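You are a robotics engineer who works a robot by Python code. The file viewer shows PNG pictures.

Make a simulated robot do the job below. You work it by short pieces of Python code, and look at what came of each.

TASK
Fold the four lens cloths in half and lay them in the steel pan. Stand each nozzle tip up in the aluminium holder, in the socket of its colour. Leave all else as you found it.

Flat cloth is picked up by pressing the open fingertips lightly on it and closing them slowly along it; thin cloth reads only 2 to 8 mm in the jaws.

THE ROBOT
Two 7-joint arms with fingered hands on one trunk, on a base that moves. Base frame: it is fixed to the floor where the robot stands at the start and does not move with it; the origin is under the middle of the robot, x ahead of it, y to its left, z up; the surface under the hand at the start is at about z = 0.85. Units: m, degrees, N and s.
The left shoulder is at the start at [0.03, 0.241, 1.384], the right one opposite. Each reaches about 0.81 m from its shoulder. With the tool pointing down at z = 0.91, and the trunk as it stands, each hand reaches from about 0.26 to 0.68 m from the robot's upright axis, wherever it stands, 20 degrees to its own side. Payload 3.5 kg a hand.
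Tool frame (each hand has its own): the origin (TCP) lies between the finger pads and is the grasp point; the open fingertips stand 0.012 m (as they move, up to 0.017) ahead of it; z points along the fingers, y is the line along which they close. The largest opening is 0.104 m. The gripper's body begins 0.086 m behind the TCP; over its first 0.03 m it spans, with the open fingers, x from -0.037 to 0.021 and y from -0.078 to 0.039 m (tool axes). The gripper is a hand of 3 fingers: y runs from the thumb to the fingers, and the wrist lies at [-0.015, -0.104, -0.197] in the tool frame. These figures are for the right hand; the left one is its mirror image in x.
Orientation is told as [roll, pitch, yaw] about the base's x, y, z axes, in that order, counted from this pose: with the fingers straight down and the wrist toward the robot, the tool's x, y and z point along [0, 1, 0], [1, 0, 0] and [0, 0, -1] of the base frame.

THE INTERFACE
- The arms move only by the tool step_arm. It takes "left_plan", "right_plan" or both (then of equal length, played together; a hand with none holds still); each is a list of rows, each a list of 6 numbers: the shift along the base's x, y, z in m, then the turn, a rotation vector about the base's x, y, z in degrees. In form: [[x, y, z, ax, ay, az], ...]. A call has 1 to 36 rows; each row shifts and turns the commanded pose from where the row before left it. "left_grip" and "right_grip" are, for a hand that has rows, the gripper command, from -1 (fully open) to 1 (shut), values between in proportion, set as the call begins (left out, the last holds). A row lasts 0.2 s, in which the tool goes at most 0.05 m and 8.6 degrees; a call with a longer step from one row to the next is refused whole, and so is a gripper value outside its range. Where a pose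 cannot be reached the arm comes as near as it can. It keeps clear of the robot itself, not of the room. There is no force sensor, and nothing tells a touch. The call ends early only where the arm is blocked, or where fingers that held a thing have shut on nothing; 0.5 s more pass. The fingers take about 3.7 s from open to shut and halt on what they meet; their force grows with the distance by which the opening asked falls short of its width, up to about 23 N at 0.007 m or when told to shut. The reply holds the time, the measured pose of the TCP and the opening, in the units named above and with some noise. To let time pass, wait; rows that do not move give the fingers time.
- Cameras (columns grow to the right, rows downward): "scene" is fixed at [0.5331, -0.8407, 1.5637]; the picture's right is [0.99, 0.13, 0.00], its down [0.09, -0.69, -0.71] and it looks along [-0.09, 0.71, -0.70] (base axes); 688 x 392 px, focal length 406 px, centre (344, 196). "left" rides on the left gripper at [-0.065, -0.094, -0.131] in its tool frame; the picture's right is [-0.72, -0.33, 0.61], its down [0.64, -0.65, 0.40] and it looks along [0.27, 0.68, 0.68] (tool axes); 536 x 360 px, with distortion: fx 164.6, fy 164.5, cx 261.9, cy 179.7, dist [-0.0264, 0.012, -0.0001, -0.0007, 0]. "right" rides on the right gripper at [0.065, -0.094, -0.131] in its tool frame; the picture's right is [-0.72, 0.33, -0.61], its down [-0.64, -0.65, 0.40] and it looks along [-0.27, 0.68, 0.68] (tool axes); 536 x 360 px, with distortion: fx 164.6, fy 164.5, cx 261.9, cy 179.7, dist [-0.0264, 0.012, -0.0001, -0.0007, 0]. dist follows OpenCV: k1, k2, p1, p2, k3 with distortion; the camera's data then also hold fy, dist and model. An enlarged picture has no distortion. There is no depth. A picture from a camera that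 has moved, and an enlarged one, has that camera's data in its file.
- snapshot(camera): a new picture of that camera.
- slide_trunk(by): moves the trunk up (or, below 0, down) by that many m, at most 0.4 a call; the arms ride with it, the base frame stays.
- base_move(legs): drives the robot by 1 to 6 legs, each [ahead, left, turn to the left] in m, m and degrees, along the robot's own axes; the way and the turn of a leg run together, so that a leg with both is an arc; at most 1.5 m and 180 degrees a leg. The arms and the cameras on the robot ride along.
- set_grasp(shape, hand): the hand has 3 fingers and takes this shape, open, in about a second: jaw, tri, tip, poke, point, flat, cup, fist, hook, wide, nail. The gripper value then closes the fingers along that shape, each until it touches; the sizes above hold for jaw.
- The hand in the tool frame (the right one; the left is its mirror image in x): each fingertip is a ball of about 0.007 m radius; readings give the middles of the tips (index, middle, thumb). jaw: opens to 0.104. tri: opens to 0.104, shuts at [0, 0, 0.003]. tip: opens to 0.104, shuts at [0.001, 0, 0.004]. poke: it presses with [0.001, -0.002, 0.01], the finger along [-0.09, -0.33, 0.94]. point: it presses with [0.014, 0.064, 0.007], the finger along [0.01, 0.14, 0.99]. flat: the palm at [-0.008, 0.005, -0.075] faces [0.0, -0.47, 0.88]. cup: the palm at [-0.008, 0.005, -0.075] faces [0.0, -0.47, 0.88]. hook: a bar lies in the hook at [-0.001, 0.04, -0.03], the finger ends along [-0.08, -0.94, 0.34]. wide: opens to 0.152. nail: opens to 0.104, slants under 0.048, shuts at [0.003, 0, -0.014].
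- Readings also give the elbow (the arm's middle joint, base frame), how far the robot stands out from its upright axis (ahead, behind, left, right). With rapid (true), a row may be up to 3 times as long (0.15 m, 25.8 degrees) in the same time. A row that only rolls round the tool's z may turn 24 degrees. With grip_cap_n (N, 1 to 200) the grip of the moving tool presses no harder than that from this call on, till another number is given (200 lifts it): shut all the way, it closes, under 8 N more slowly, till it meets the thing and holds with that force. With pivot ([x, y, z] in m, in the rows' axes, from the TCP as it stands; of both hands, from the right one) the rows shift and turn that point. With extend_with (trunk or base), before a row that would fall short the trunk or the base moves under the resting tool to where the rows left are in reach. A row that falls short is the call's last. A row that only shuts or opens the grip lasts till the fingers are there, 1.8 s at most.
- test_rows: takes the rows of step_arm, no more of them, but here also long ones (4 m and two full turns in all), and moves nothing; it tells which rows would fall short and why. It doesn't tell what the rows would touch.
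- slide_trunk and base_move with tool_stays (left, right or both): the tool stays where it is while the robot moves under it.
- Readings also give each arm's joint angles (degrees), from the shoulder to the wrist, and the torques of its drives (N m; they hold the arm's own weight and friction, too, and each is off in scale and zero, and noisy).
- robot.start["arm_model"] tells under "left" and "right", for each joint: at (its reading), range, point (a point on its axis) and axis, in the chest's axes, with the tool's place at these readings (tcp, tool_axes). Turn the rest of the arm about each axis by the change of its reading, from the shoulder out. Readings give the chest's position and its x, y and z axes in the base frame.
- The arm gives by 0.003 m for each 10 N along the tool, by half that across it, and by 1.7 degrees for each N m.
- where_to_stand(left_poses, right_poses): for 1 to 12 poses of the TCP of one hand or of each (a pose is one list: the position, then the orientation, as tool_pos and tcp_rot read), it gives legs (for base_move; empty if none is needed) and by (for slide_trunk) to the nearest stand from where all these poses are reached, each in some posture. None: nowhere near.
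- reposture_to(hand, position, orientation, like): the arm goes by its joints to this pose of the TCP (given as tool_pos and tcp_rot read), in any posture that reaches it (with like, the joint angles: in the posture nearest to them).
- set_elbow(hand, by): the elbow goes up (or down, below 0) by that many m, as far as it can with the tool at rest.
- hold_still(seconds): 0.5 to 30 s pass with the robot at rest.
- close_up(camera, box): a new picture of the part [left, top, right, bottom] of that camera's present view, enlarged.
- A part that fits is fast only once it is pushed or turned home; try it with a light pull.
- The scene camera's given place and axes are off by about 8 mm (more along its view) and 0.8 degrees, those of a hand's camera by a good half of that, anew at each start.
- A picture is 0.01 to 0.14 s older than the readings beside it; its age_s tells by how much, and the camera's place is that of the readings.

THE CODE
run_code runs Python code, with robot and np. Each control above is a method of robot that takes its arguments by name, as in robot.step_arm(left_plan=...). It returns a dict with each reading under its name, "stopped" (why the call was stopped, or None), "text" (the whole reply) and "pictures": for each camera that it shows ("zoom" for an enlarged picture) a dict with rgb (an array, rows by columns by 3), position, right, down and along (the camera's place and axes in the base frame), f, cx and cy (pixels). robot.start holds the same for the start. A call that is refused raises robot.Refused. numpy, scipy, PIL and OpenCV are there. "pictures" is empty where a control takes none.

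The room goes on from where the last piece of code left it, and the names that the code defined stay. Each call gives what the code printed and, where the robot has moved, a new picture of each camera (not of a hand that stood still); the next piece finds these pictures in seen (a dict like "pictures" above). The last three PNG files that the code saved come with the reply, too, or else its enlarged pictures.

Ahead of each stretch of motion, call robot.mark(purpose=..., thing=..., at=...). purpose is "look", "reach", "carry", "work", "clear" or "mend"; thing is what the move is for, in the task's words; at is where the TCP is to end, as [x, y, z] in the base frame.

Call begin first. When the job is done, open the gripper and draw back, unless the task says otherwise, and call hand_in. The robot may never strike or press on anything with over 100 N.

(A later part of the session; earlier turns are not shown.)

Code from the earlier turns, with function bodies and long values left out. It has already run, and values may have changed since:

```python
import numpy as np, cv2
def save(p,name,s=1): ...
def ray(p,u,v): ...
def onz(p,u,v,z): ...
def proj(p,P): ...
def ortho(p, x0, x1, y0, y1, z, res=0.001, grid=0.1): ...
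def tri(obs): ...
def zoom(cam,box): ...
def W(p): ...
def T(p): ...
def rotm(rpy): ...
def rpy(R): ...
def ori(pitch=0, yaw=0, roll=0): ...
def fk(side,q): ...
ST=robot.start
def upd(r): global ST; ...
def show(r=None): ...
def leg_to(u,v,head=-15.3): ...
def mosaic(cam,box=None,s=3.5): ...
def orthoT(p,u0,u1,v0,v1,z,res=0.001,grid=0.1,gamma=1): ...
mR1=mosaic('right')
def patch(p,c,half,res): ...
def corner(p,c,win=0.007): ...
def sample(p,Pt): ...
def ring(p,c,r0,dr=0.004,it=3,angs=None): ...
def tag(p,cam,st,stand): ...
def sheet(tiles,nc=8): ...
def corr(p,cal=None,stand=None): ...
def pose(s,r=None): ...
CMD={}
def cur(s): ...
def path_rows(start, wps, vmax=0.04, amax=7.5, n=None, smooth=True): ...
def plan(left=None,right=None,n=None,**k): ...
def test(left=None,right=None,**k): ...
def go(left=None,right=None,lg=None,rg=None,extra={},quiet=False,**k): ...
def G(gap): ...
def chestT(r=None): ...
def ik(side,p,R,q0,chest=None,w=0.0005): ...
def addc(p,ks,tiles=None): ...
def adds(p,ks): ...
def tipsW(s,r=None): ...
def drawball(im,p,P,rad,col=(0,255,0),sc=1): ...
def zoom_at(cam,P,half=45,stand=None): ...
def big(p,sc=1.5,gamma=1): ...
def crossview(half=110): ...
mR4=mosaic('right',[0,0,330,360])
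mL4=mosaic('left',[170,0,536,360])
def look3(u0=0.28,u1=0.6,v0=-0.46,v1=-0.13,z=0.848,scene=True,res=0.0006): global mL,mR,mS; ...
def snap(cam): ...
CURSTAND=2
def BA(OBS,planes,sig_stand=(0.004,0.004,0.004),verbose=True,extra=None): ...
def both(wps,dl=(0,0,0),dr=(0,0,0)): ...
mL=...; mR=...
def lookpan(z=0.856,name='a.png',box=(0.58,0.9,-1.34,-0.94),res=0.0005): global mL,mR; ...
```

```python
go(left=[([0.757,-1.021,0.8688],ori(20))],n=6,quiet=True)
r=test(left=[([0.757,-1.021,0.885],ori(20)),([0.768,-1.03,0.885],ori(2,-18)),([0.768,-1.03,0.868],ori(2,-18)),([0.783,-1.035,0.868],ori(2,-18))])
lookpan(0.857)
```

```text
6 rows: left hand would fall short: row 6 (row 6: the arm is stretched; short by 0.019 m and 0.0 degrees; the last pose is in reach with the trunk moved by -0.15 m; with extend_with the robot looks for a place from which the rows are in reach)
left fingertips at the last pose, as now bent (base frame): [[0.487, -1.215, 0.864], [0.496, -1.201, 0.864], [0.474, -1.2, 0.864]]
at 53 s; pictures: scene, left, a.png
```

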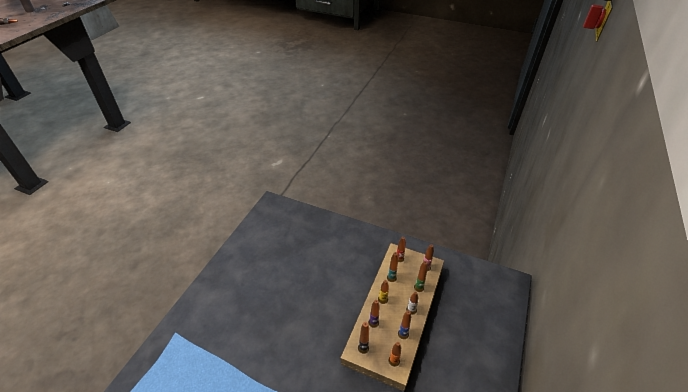

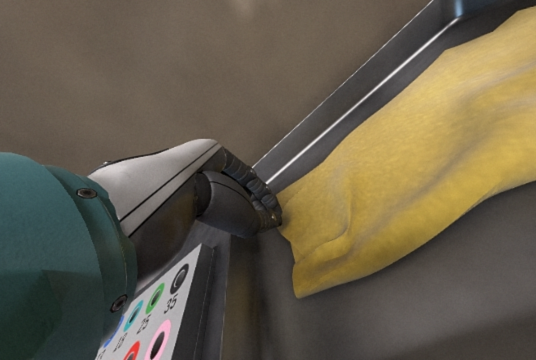

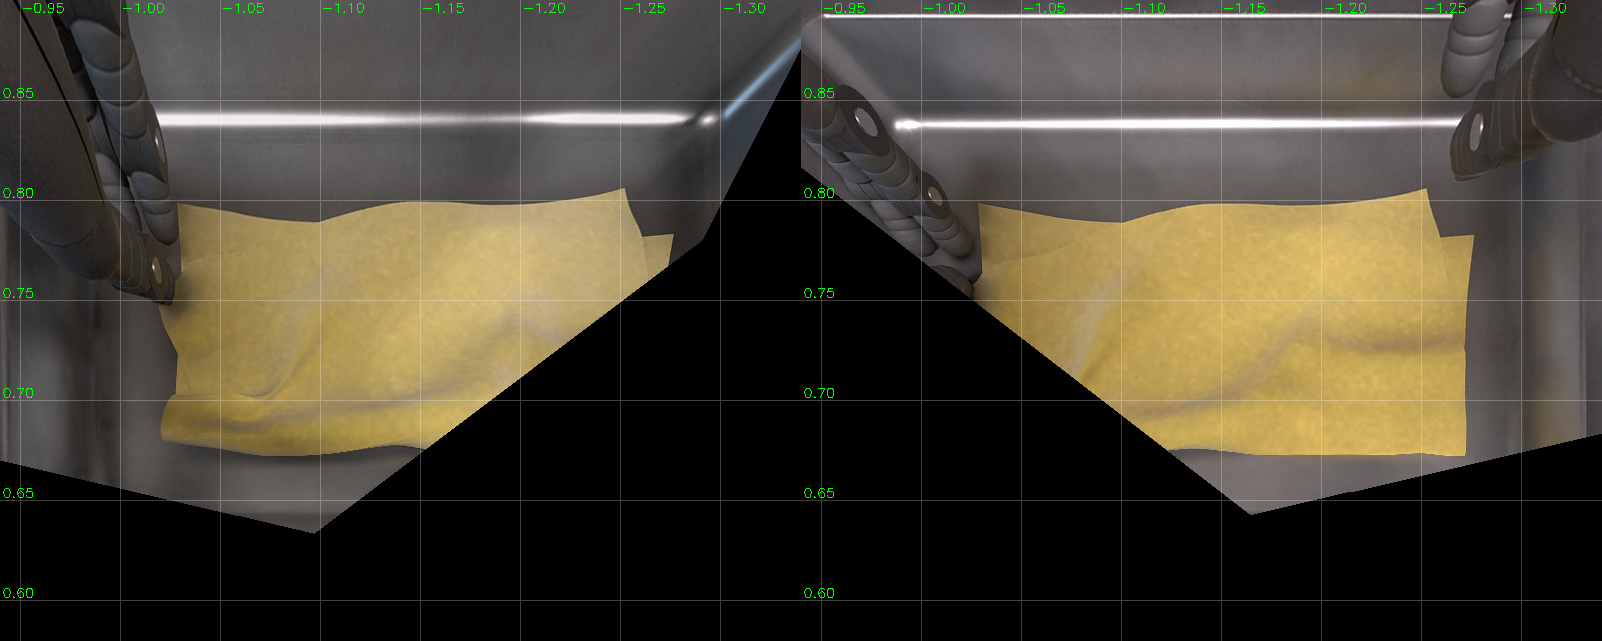

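```python
go(left=[([0.742,-1.021,0.8688],ori(20))],n=3,quiet=True)
Rq=ori(1.5,-18)
L=[([0.744,-1.022,0.882],ori(18)),([0.7545,-1.028,0.882],Rq)]
r=test(left=L+[([0.7545,-1.028,0.866],Rq)])
if 'every row is in reach' in r['text']:
    go(left=L,n=6,lg=G(0.031))
    print([T(P).round(4) for P in tipsW('left')])
    lookpan(0.857);
    ims=[]
    for m in(mL,mR):
        im=orthoT(corr(m),0.66,0.84,-1.14,-0.96,0.857,0.00025,0.02,0.7)
        for P in tipsW('left'): q=T(P);cv2.circle(im,(int((-0.96-q[1])/.00025),int((0.84-q[0])/.00025)),28,(255,0,0),1)
        ims.append(im)
    save(np.hstack(ims),'b.png')
```

```text
5 rows: every row is in reach
left fingertips at the last pose, as now bent (base frame): [[0.461, -1.201, 0.862], [0.47, -1.187, 0.862], [0.448, -1.186, 0.862]]
t 55.4 base [ 0.0417 -1.1312] -15.3 chest [ 0.084 -1.134  1.214] pitch 6.9
  left [ 0.7555 -1.0283  0.8821] [ -0.2  -1.5 -17.8] gap 0.0297 elbow [ 0.4  -0.89  1.13] q [79.9, 5.8, -77.3, 30.8, 66.0, -42.8, 9.9]
  right [ 0.7657 -1.2399  0.9248] [  0.  -17.2   0. ] gap 0.0038 elbow [ 0.37 -1.41  1.08] q [67.7, 10.9, -58.0, 58.6, 14.2, -53.7, 49.4]
[array([ 0.7751, -1.0408,  0.8785]), array([ 0.781 , -1.0248,  0.8786]), array([ 0.7327, -1.0212,  0.8785])]
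at 55 s; pictures: scene, left, a.png, b.png
```

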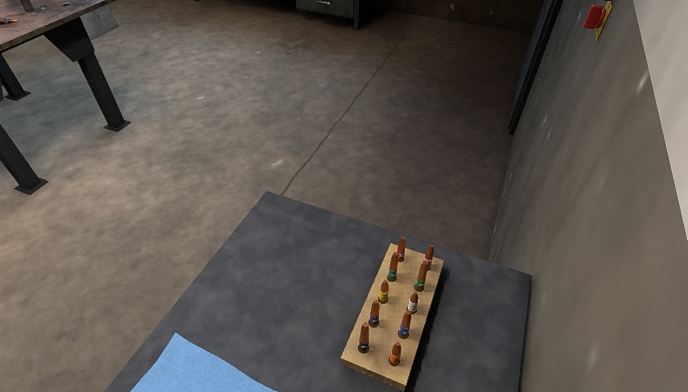

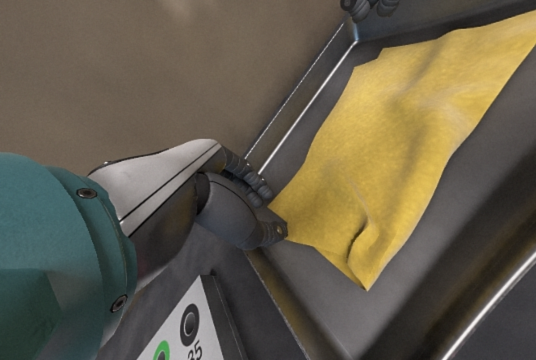

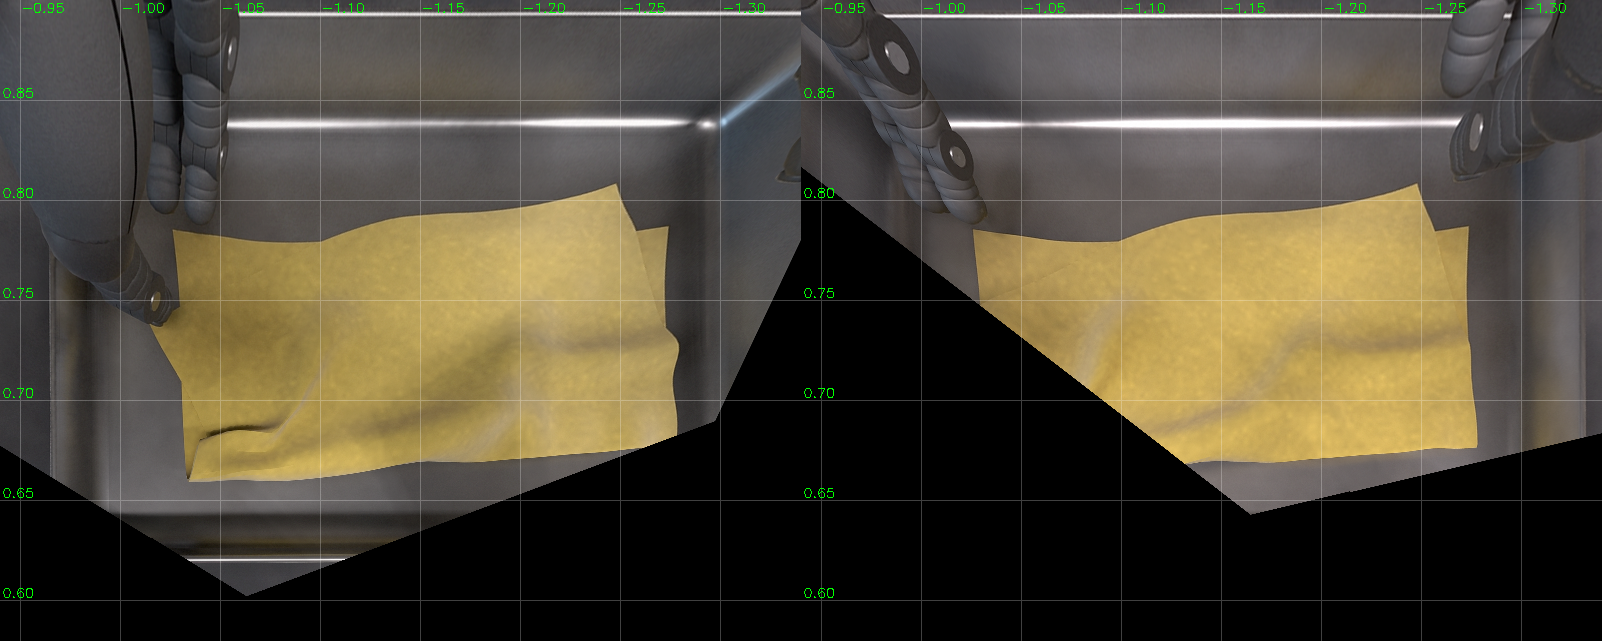

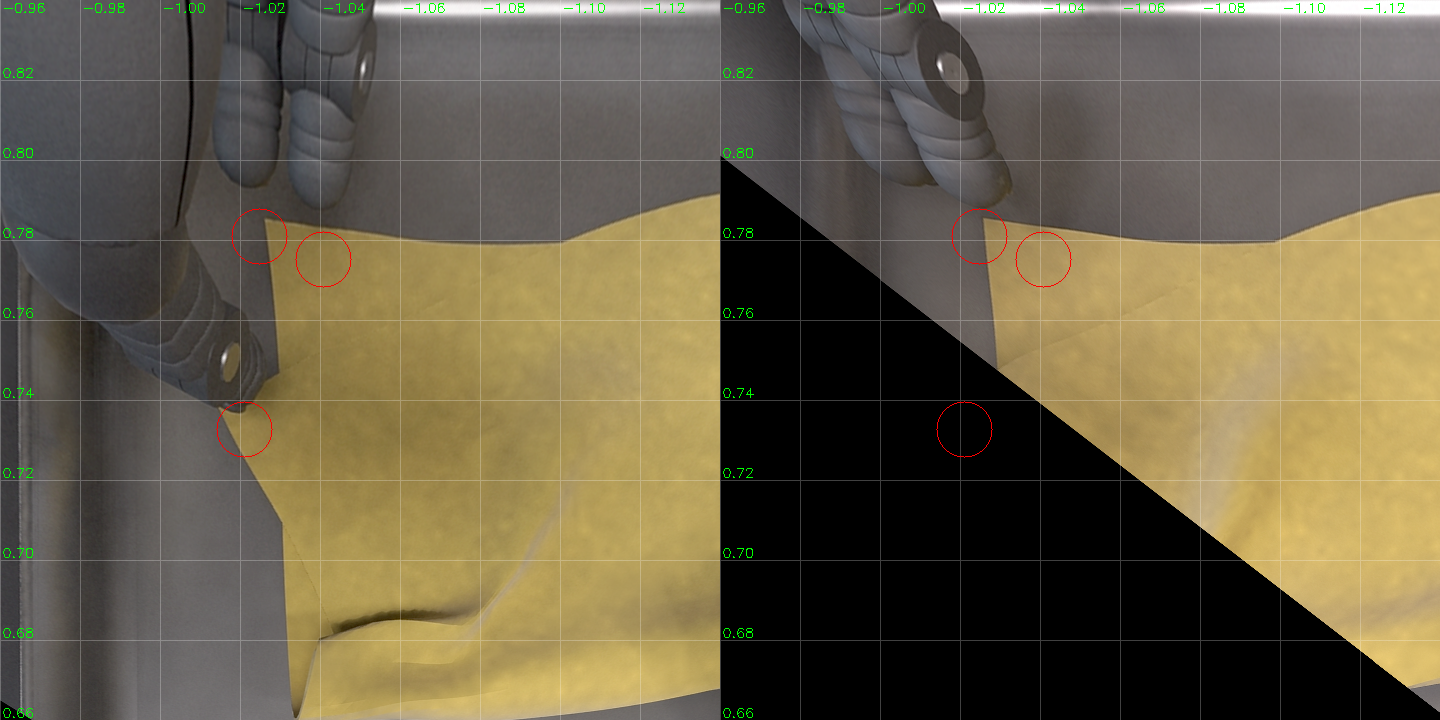

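```python
CMD.clear()
go(left=[([0.7568,-1.0283,0.8662],Rq)],n=3)
print([T(P).round(4) for P in tipsW('left')])
go(left=[([0.762,-1.0285,0.8665],Rq)],n=7,lg=G(0.005))
print([T(P).round(4) for P in tipsW('left')])
go(left=[([0.762,-1.0285,0.885],ori(4,-16)),([0.72,-1.035,0.93],ori(8,-5))],n=5,lg=G(0.012))
lookpan(0.857);save(mL,'c.png',0.6)
```

```text
t 56.4 base [ 0.0416 -1.1312] -15.3 chest [ 0.084 -1.134  1.214] pitch 6.9
  left [ 0.7559 -1.0282  0.8676] [  0.2  -1.2 -18.3] gap 0.0299 elbow [ 0.39 -0.91  1.13] q [79.0, 2.2, -75.7, 23.2, 68.0, -40.6, 3.8]
  right [ 0.7653 -1.2398  0.9254] [  0.  -17.2   0. ] gap 0.0038 elbow [ 0.37 -1.41  1.08] q [67.7, 10.9, -58.0, 58.6, 14.2, -53.7, 49.4]
[array([ 0.7754, -1.0408,  0.8638]), array([ 0.7814, -1.0249,  0.864 ]), array([ 0.7338, -1.0211,  0.8637])]
t 58.7 base [ 0.0417 -1.1312] -15.3 chest [ 0.084 -1.134  1.213] pitch 7.0
  left [ 0.7602 -1.028   0.8668] [  0.2  -1.3 -18.2] gap 0.0032 elbow [ 0.39 -0.94  1.13] q [80.3, -2.9, -74.3, 12.2, 73.3, -38.9, -4.9]
  right [ 0.7653 -1.24    0.9249] [  0.  -17.2   0. ] gap 0.0038 elbow [ 0.37 -1.41  1.08] q [67.7, 11.0, -58.0, 59.0, 14.2, -53.9, 49.4]
[array([ 0.7663, -1.0362,  0.8626]), array([ 0.7701, -1.0197,  0.8634]), array([ 0.7544, -1.0266,  0.8651])]
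t 60.8 base [ 0.0417 -1.1312] -15.3 chest [ 0.084 -1.134  1.215] pitch 6.9
  left [ 0.7199 -1.0351  0.9291] [ 0.3 -7.8 -5.1] gap 0.0122 elbow [ 0.39 -0.82  1.14] q [82.8, 19.8, -86.0, 68.8, 41.0, -55.3, 57.6]
  right [ 0.7655 -1.2399  0.9248] [  0.  -17.2   0. ] gap 0.0038 elbow [ 0.37 -1.41  1.08] q [67.6, 10.9, -58.0, 58.5, 14.1, -53.5, 49.4]
at 61 s; pictures: scene, left, a.png, c.png
```

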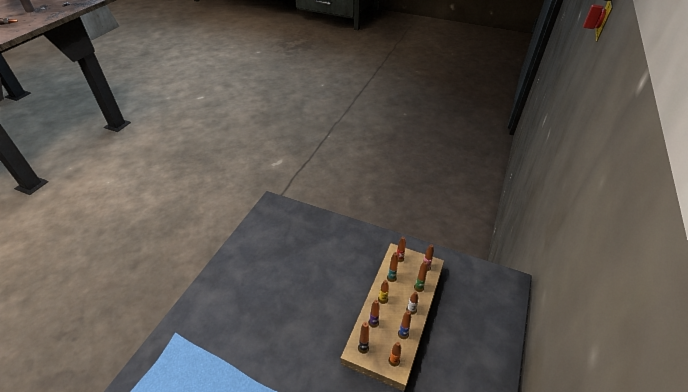

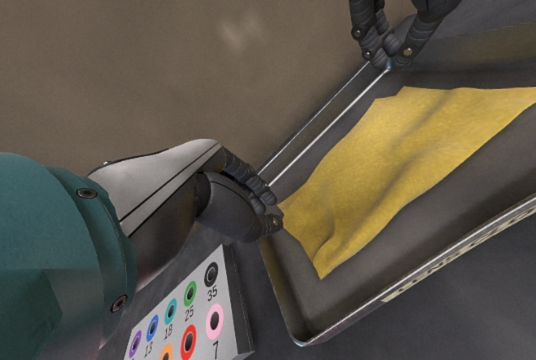

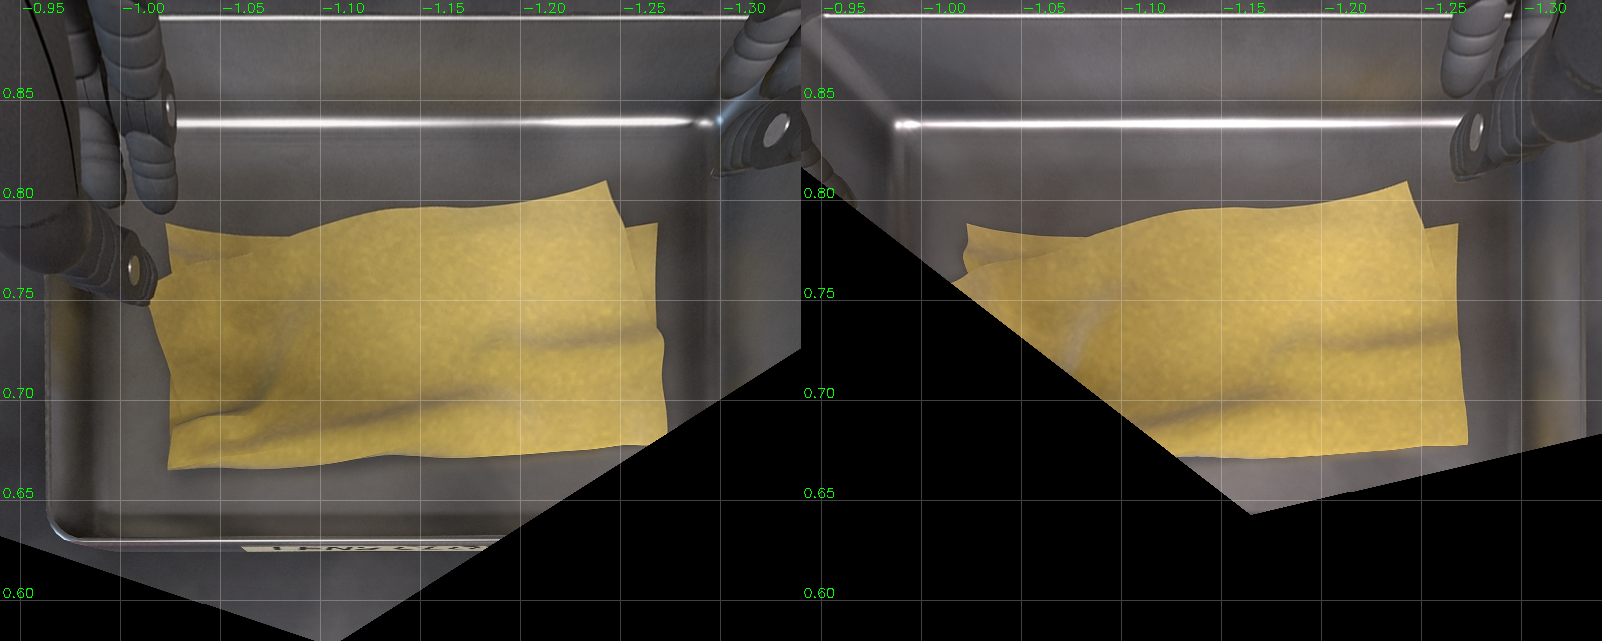

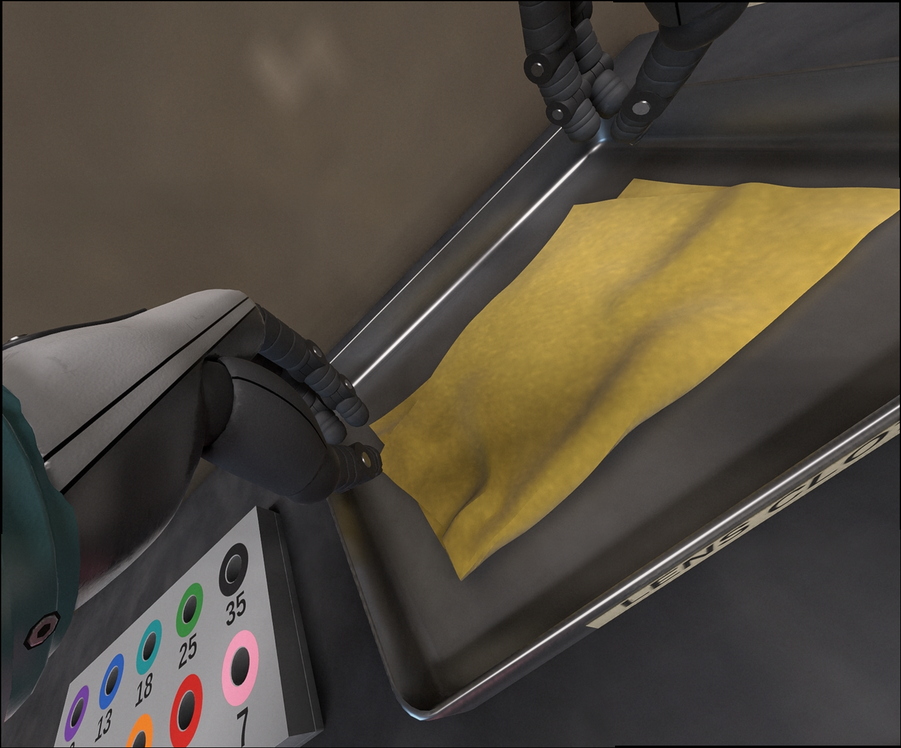

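```python
def crop(p,P,half,sc=3,gamma=0.7):
    q=corr(p);u,v=proj(q,W(P));x0,y0=int(u-half),int(v-half)
    M=np.array([[sc,0,-x0*sc],[0,sc,-y0*sc]],float)
    im=cv2.warpAffine(p['rgb'],M,(2*half*sc,2*half*sc),flags=cv2.INTER_CUBIC)
    o=dict(q);o.update(rgb=(255*(im/255.)**gamma).astype('uint8'),f=q['f']*sc,cx=(q['cx']-x0)*sc,cy=(q['cy']-y0)*sc);return o
c1=crop(mS,[0.43,-0.41,0.865],130,2);c2=crop(mL4,[0.43,-0.41,0.865],130,2);c3=crop(mR4,[0.43,-0.41,0.865],130,2)
save(np.hstack([c['rgb'] for c in(c1,c2,c3)]),'a.png')
c4=crop(mS,[0.44,-0.18,0.87],130,2);c5=crop(mR4,[0.44,-0.18,0.87],260,1);c6=crop(mL4,[0.44,-0.18,0.87],130,2)
save(np.hstack([c['rgb'] for c in(c4,c5,c6)]),'b.png')
```

```text
at 61 s; pictures: a.png, b.png
```

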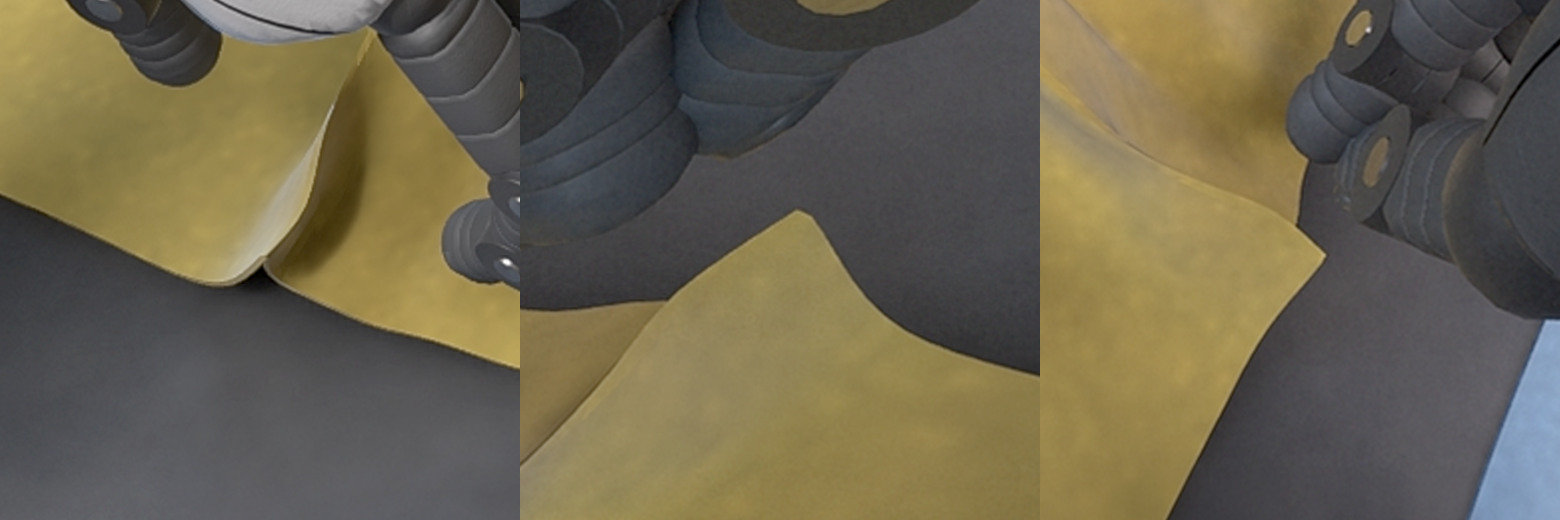

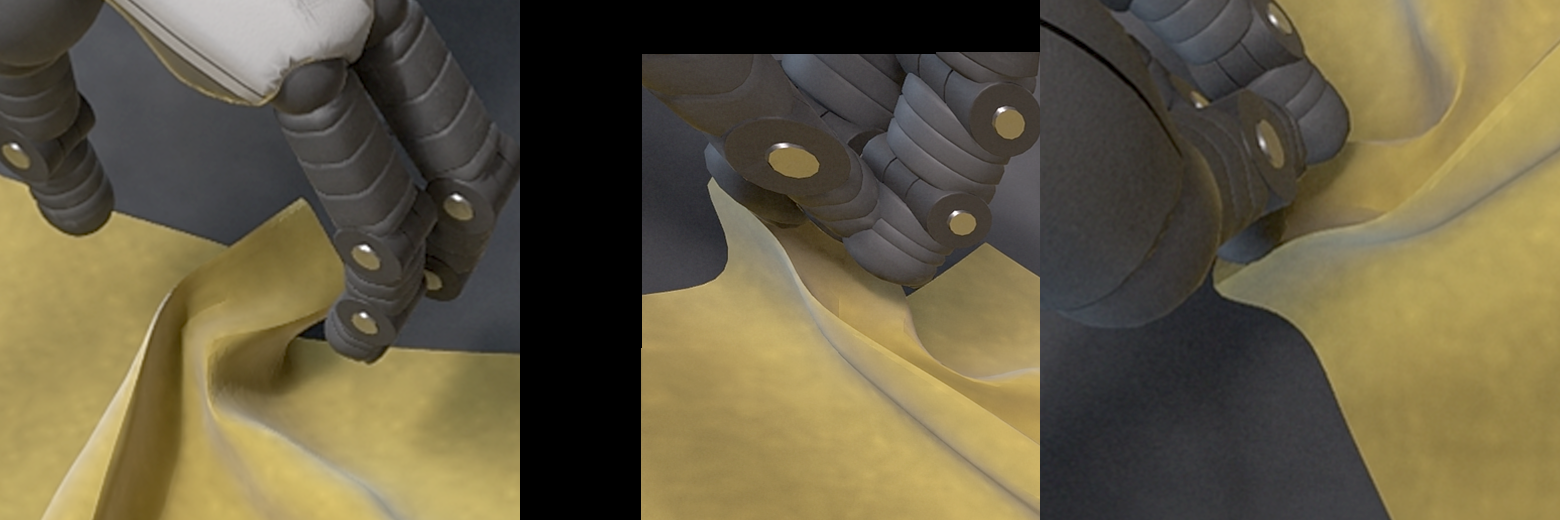

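```python
P,e=tri([(c1,265,258),(c2,800-520,211),(c3,1326-1040,256)]);print(T(P).round(4),np.round(e,4))
for n,m,c in(('NR',mR4,(0.334,-0.416)),('FR',mL4,(0.548,-0.394))):
    uv,cc=corner(corr(m),[*c,0.8515]);uv,cc=corner(corr(m),cc);print(n,cc.round(4),np.linalg.norm(cc-T(P)).round(4))
save(orthoT(corr(mR1),0.27,0.62,-1.38,-0.42,0.8515,0.0006,0.05),'a.png')
```

```text
[ 0.4316 -0.4116  0.8695] [0.0009 0.0005 0.0005]
NR [ 0.3312 -0.4161  0.8515] 0.1021
FR [ 0.5499 -0.394   0.8515] 0.1209
at 61 s; pictures: a.png
```

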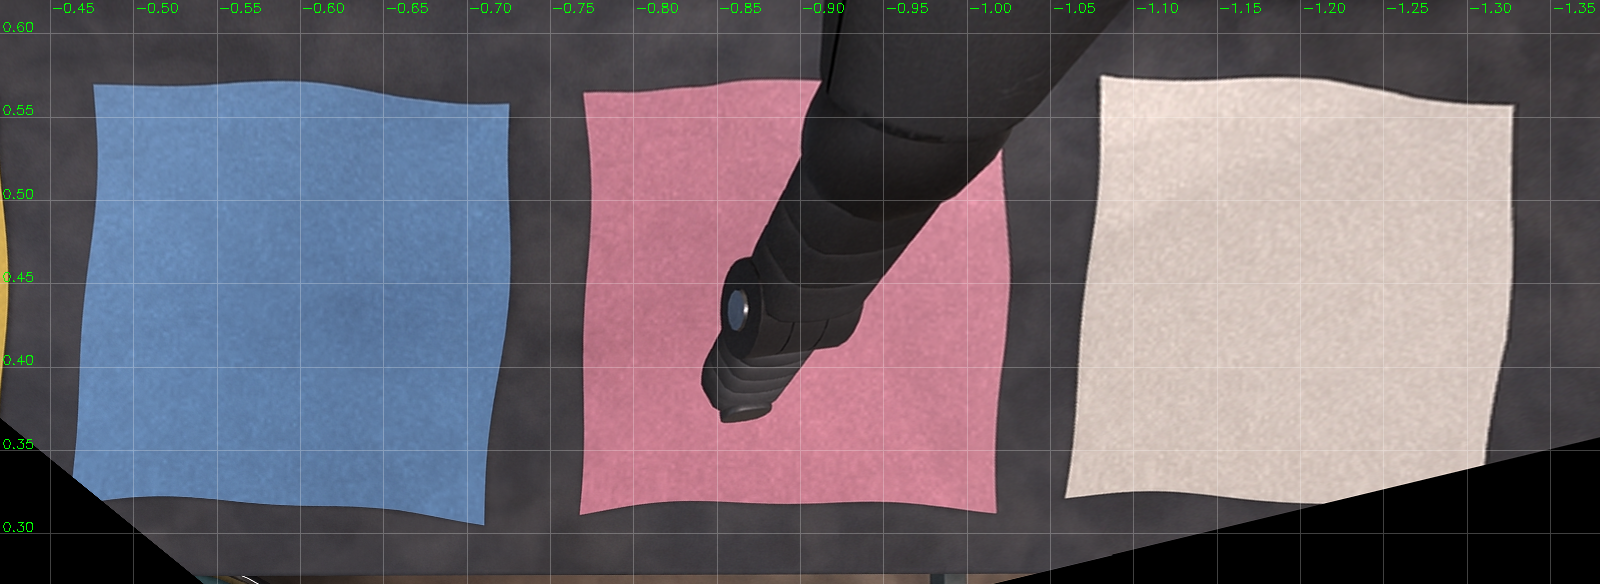

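```python
CMD.clear()
yw=-3.7
L=[([0.66,-1.045,0.945],ori(8,-3)),([0.47,-1.09,0.935],ori(2,yw)),([0.436,-1.099,0.895],ori(0,yw))]
R_=[([0.70,-1.25,0.945],ori(12,-1)),([0.47,-1.285,0.93],ori(2,yw)),([0.422,-1.293,0.895],ori(0,yw))]
r=test(left=L+[([0.436,-1.099,0.861],ori(0,yw))],right=R_+[([0.422,-1.293,0.861],ori(0,yw))])
if 'every row is in reach' in r['text']:
    robot.mark(purpose='reach',thing='white lens cloth',at=list(W([0.422,-1.293,0.861])))
    go(left=L,right=R_,lg=G(0.048),rg=G(0.048),vmax=0.04)
    look3(0.28,0.6,-1.36,-1.03,0.8515,scene=False,res=0.0005)
```

```text
12 rows: every row is in reach
left fingertips at the last pose, as now bent (base frame): [[0.141, -1.185, 0.857], [0.146, -1.169, 0.857], [0.117, -1.169, 0.858]]
right fingertips at the last pose, as now bent (base frame): [[0.076, -1.356, 0.857], [0.071, -1.372, 0.857], [0.056, -1.356, 0.858]]
t 63.6 base [ 0.0417 -1.1312] -15.3 chest [ 0.084 -1.133  1.214] pitch 7.0
  left [ 0.4352 -1.0995  0.8947] [ 0.  -0.1 -3.5] gap 0.047 elbow [ 0.37 -0.8   1.09] q [73.2, 23.3, -93.8, 125.7, 27.7, -97.4, 96.1]
  right [ 0.4218 -1.2927  0.8954] [-0.1  0.2 -3.7] gap 0.0472 elbow [ 0.24 -1.56  1.02] q [39.8, 42.7, -60.2, 139.6, 15.6, -101.1, 72.9]
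at 64 s; pictures: scene, right, left, b.png
```

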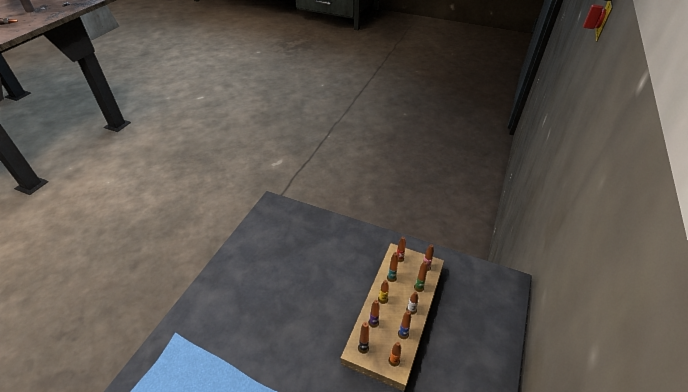

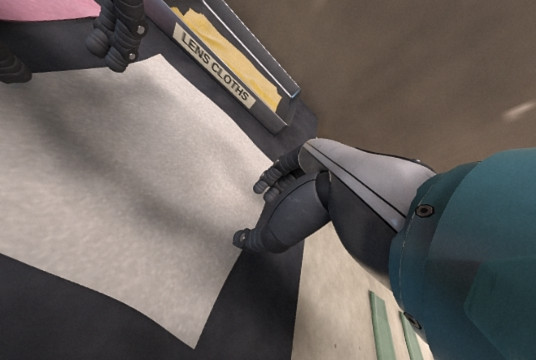

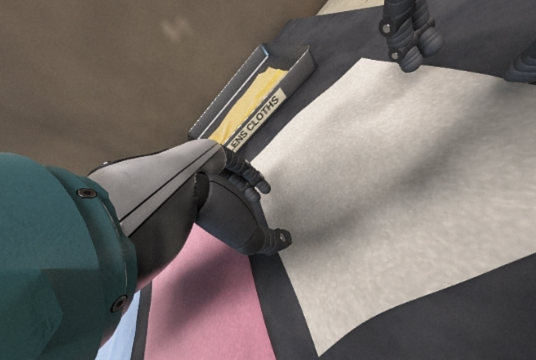

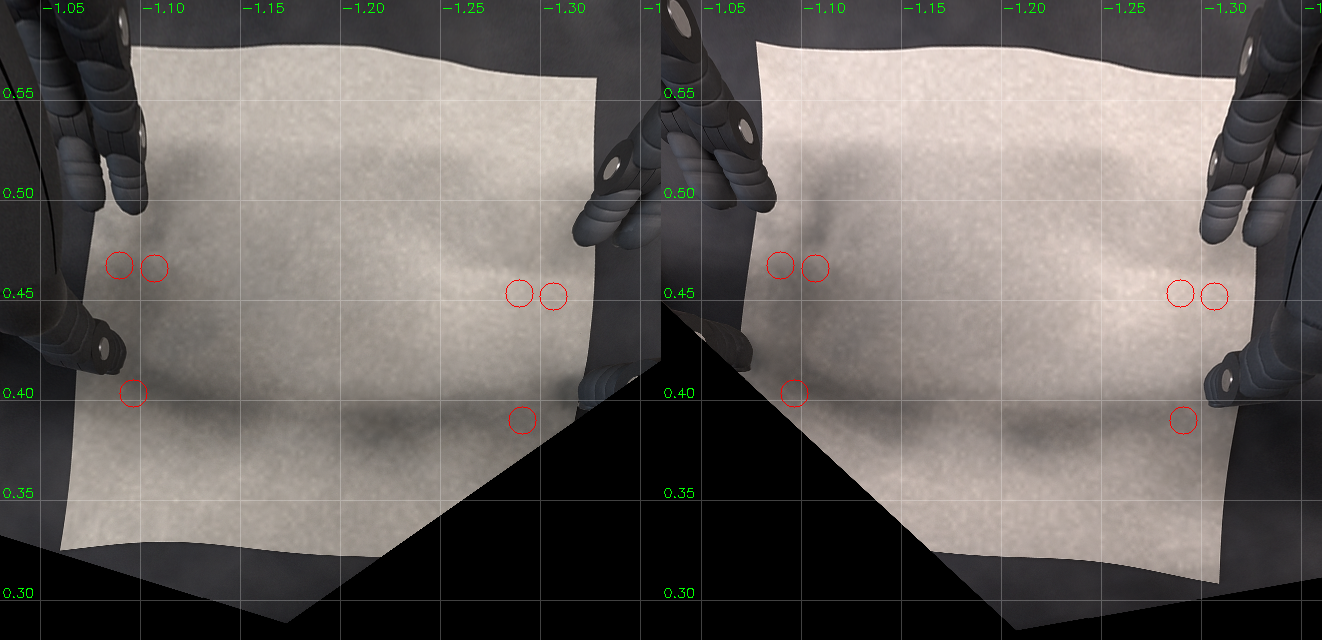

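```python
def pinch(pl,pr,yw,zc=0.8612,cap=8):
    CMD.clear()
    go(left=[([*pl,zc],ori(0,yw))],right=[([*pr,zc],ori(0,yw))],n=4)
    go(left=[([*pl,zc],ori(0,yw))],right=[([*pr,zc],ori(0,yw))],n=8,lg=1,rg=1,extra=dict(grip_cap_n=cap))
    print(ST['left_fingertips'],ST['right_fingertips'])
    crossview()
robot.mark(purpose='work',thing='white lens cloth',at=list(W([0.423,-1.293,0.861])))
pinch((0.437,-1.099),(0.423,-1.293),yw)
look3(0.28,0.6,-1.36,-1.03,0.8515,scene=False,res=0.0005)
```

```text
t 64.9 base [ 0.0417 -1.1312] -15.3 chest [ 0.084 -1.133  1.215] pitch 6.9
  left [ 0.4377 -1.099   0.8628] [ 0.  -0.2 -4. ] gap 0.0472 elbow [ 0.36 -0.8   1.08] q [70.7, 23.5, -97.3, 122.1, 23.2, -92.7, 96.3]
  right [ 0.4235 -1.293   0.8626] [ 0.  -0.2 -3.7] gap 0.0473 elbow [ 0.23 -1.56  1.01] q [36.1, 43.4, -62.6, 135.5, 10.3, -94.7, 73.4]
t 69.8 base [ 0.0417 -1.1312] -15.3 chest [ 0.083 -1.134  1.215] pitch 6.9
  left [ 0.4368 -1.0994  0.863 ] [ 0.  0. -4.] gap 0.0 elbow [ 0.36 -0.8   1.08] q [70.7, 23.5, -97.2, 122.2, 23.5, -92.7, 96.3]
  right [ 0.4228 -1.293   0.8624] [ 0.1 -0.2 -3.7] gap 0.0005 elbow [ 0.23 -1.56  1.01] q [36.0, 43.4, -62.6, 135.6, 10.3, -94.7, 73.5]
[[-0.0067, 0.0018, 0.0033], [0.0108, 0.0041, 0.0033], [0.0001, -0.0099, 0.0031]] [[0.006, -0.0024, 0.0031], [-0.0111, 0.0013, 0.0013], [-0.0002, -0.0137, 0.0027]]
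at 70 s; pictures: scene, right, left, a.png, b.png
```

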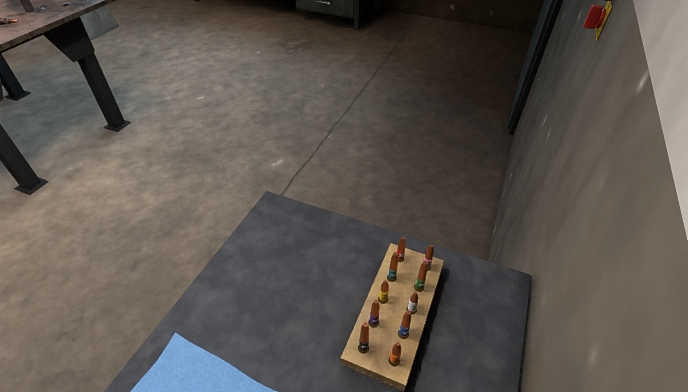

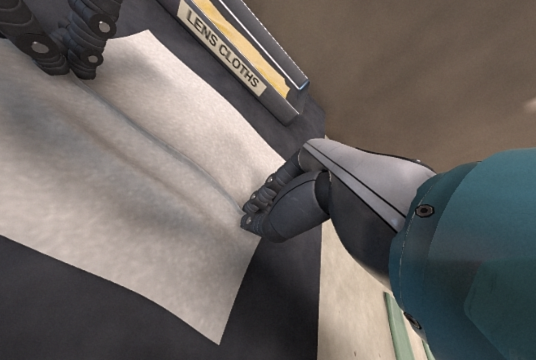

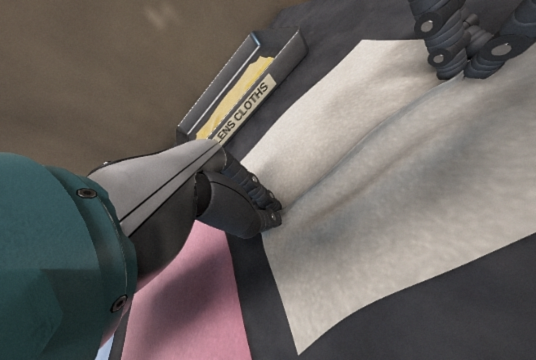

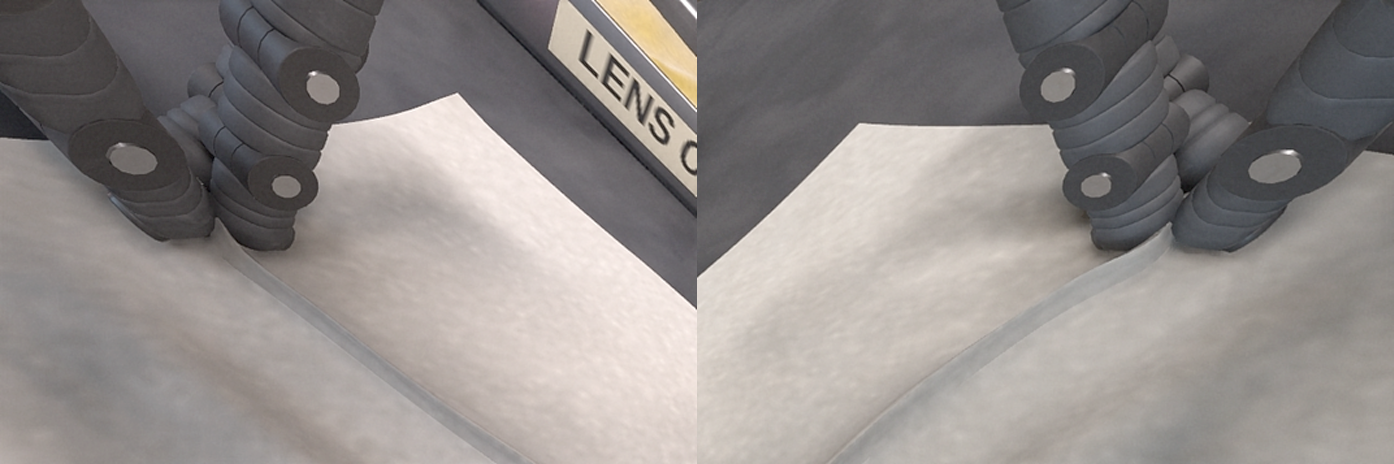

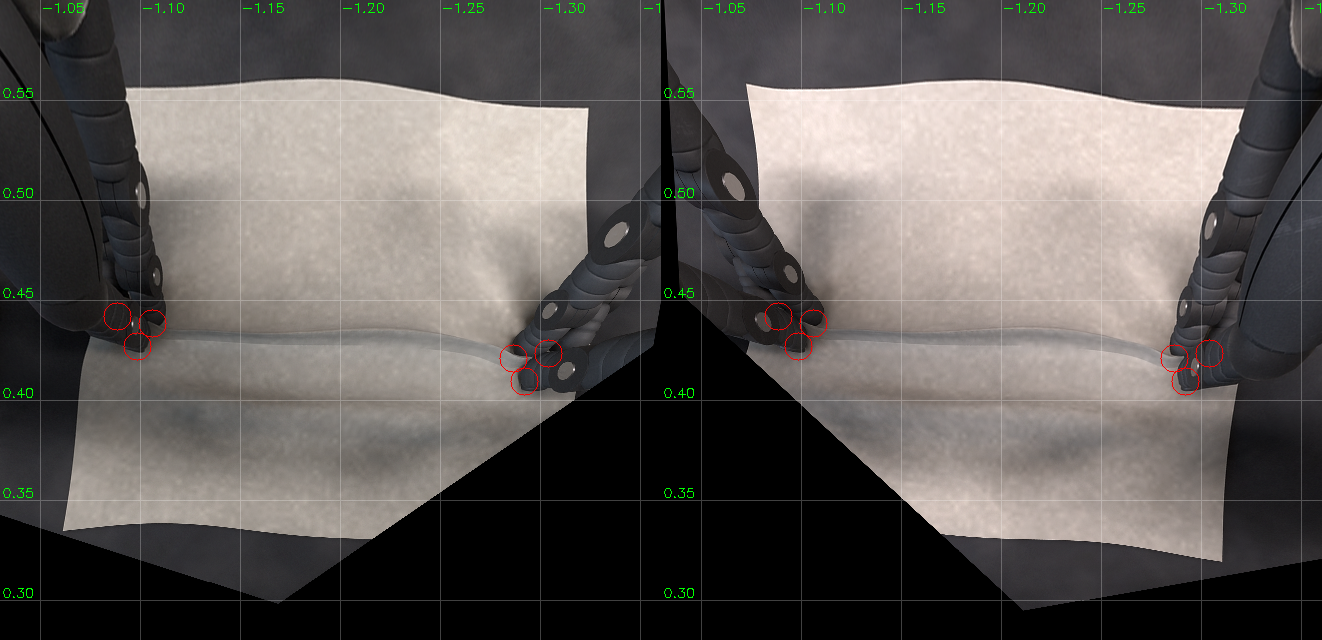

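```python
go(left=[([0.438,-1.099,0.905],ori(1,yw))],right=[([0.425,-1.293,0.905],ori(1,yw))],n=5)
print(ST['left_fingertips'],ST['right_fingertips'])
crossview(130)
```

```text
t 71.3 base [ 0.0417 -1.1312] -15.3 chest [ 0.084 -1.134  1.214] pitch 6.9
  left [ 0.4383 -1.0987  0.9047] [-0.  -1.  -3.9] gap 0.0 elbow [ 0.37 -0.8   1.1 ] q [74.6, 23.6, -93.6, 126.6, 28.3, -97.6, 96.0]
  right [ 0.4251 -1.2932  0.9043] [-0.1 -0.8 -3.7] gap 0.0004 elbow [ 0.25 -1.56  1.02] q [41.0, 42.8, -60.1, 140.3, 15.9, -101.8, 73.2]
[[-0.0065, 0.0011, 0.0032], [0.0108, 0.0041, 0.0033], [0.0008, -0.009, 0.0028]] [[0.006, -0.0024, 0.0031], [-0.0111, 0.0013, 0.0013], [-0.0002, -0.013, 0.0021]]
at 71 s; pictures: scene, right, left, a.png
```

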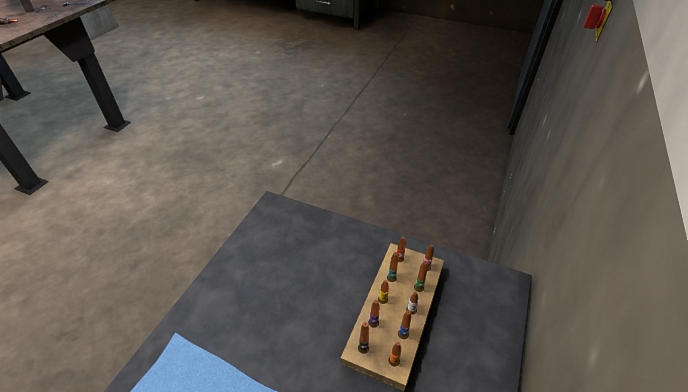

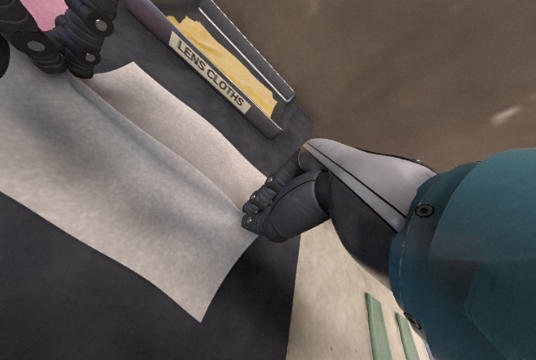

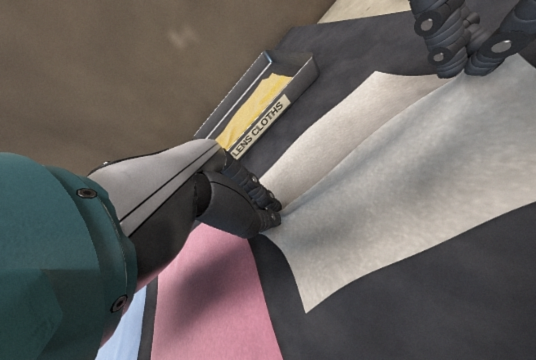

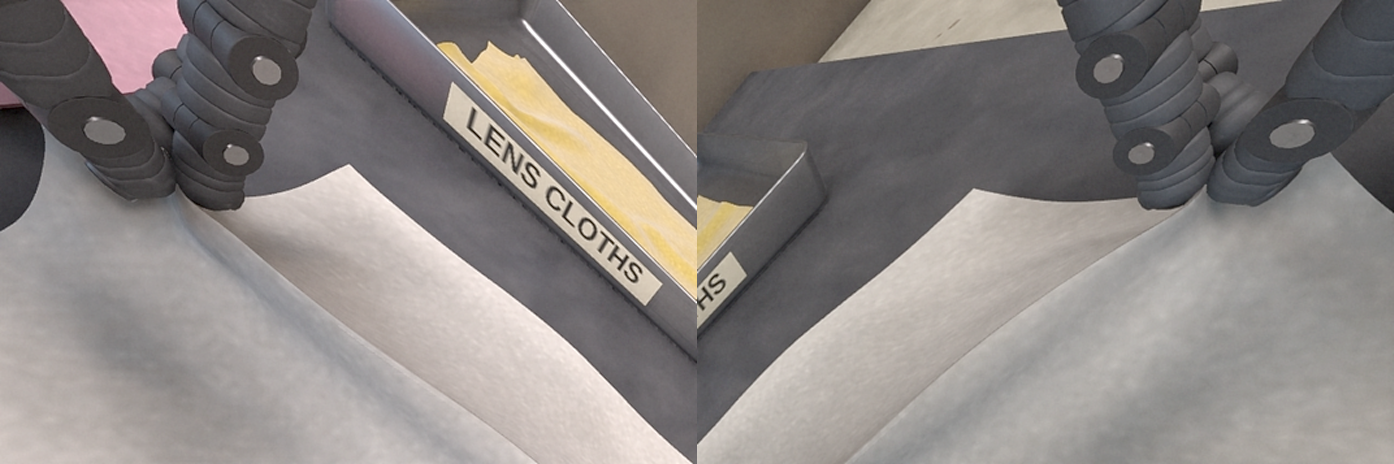

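```python
vl,vr=-1.0455,-1.2395
L=[([0.465,-1.097,0.965],ori(4,yw)),([0.52,-1.08,1.035],ori(9,-2)),([0.60,-1.058,1.058],ori(14)),([0.72,vl,1.055],ori(21)),([0.80,vl,1.018],ori(25))]
R_=[([0.455,-1.291,0.965],ori(4,yw)),([0.513,-1.274,1.035],ori(9,-2)),([0.603,-1.252,1.058],ori(14)),([0.724,vr,1.055],ori(21)),([0.804,vr,1.018],ori(25))]
r=test(left=L,right=R_,vmax=0.026)
def hang():
    global mR,mL
    mR=mosaic('right',[0,0,400,360]);mL=mosaic('left',[100,0,536,360]);mR['stand']=mL['stand']=CURSTAND
    save(mR,'a.png',0.7);save(mL,'b.png',0.7)
if 'every row is in reach' in r['text']:
    robot.mark(purpose='carry',thing='white lens cloth',at=list(W([0.685,vr,0.885])))
    go(left=L,right=R_,vmax=0.026);hang()
```

```text
21 rows: every row is in reach
left fingertips at the last pose, as now bent (base frame): [[0.497, -1.227, 1.015], [0.504, -1.211, 1.018], [0.49, -1.217, 1.012]]
right fingertips at the last pose, as now bent (base frame): [[0.45, -1.403, 1.014], [0.447, -1.42, 1.016], [0.438, -1.406, 1.01]]
t 76.0 base [ 0.0417 -1.1312] -15.3 chest [ 0.084 -1.134  1.215] pitch 6.9
  left [ 0.8003 -1.0455  1.0186] [  0.1 -24.8  -0.3] gap 0.0 elbow [ 0.4  -0.86  1.16] q [87.0, 12.0, -82.7, 55.8, 26.3, -49.4, 64.4]
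  right [ 0.8039 -1.2392  1.0177] [  0.2 -25.   -0.2] gap 0.0004 elbow [ 0.39 -1.4   1.12] q [75.1, 9.2, -55.5, 55.9, 13.1, -52.5, 47.5]
at 79 s; pictures: scene, right, left, a.png, b.png
```

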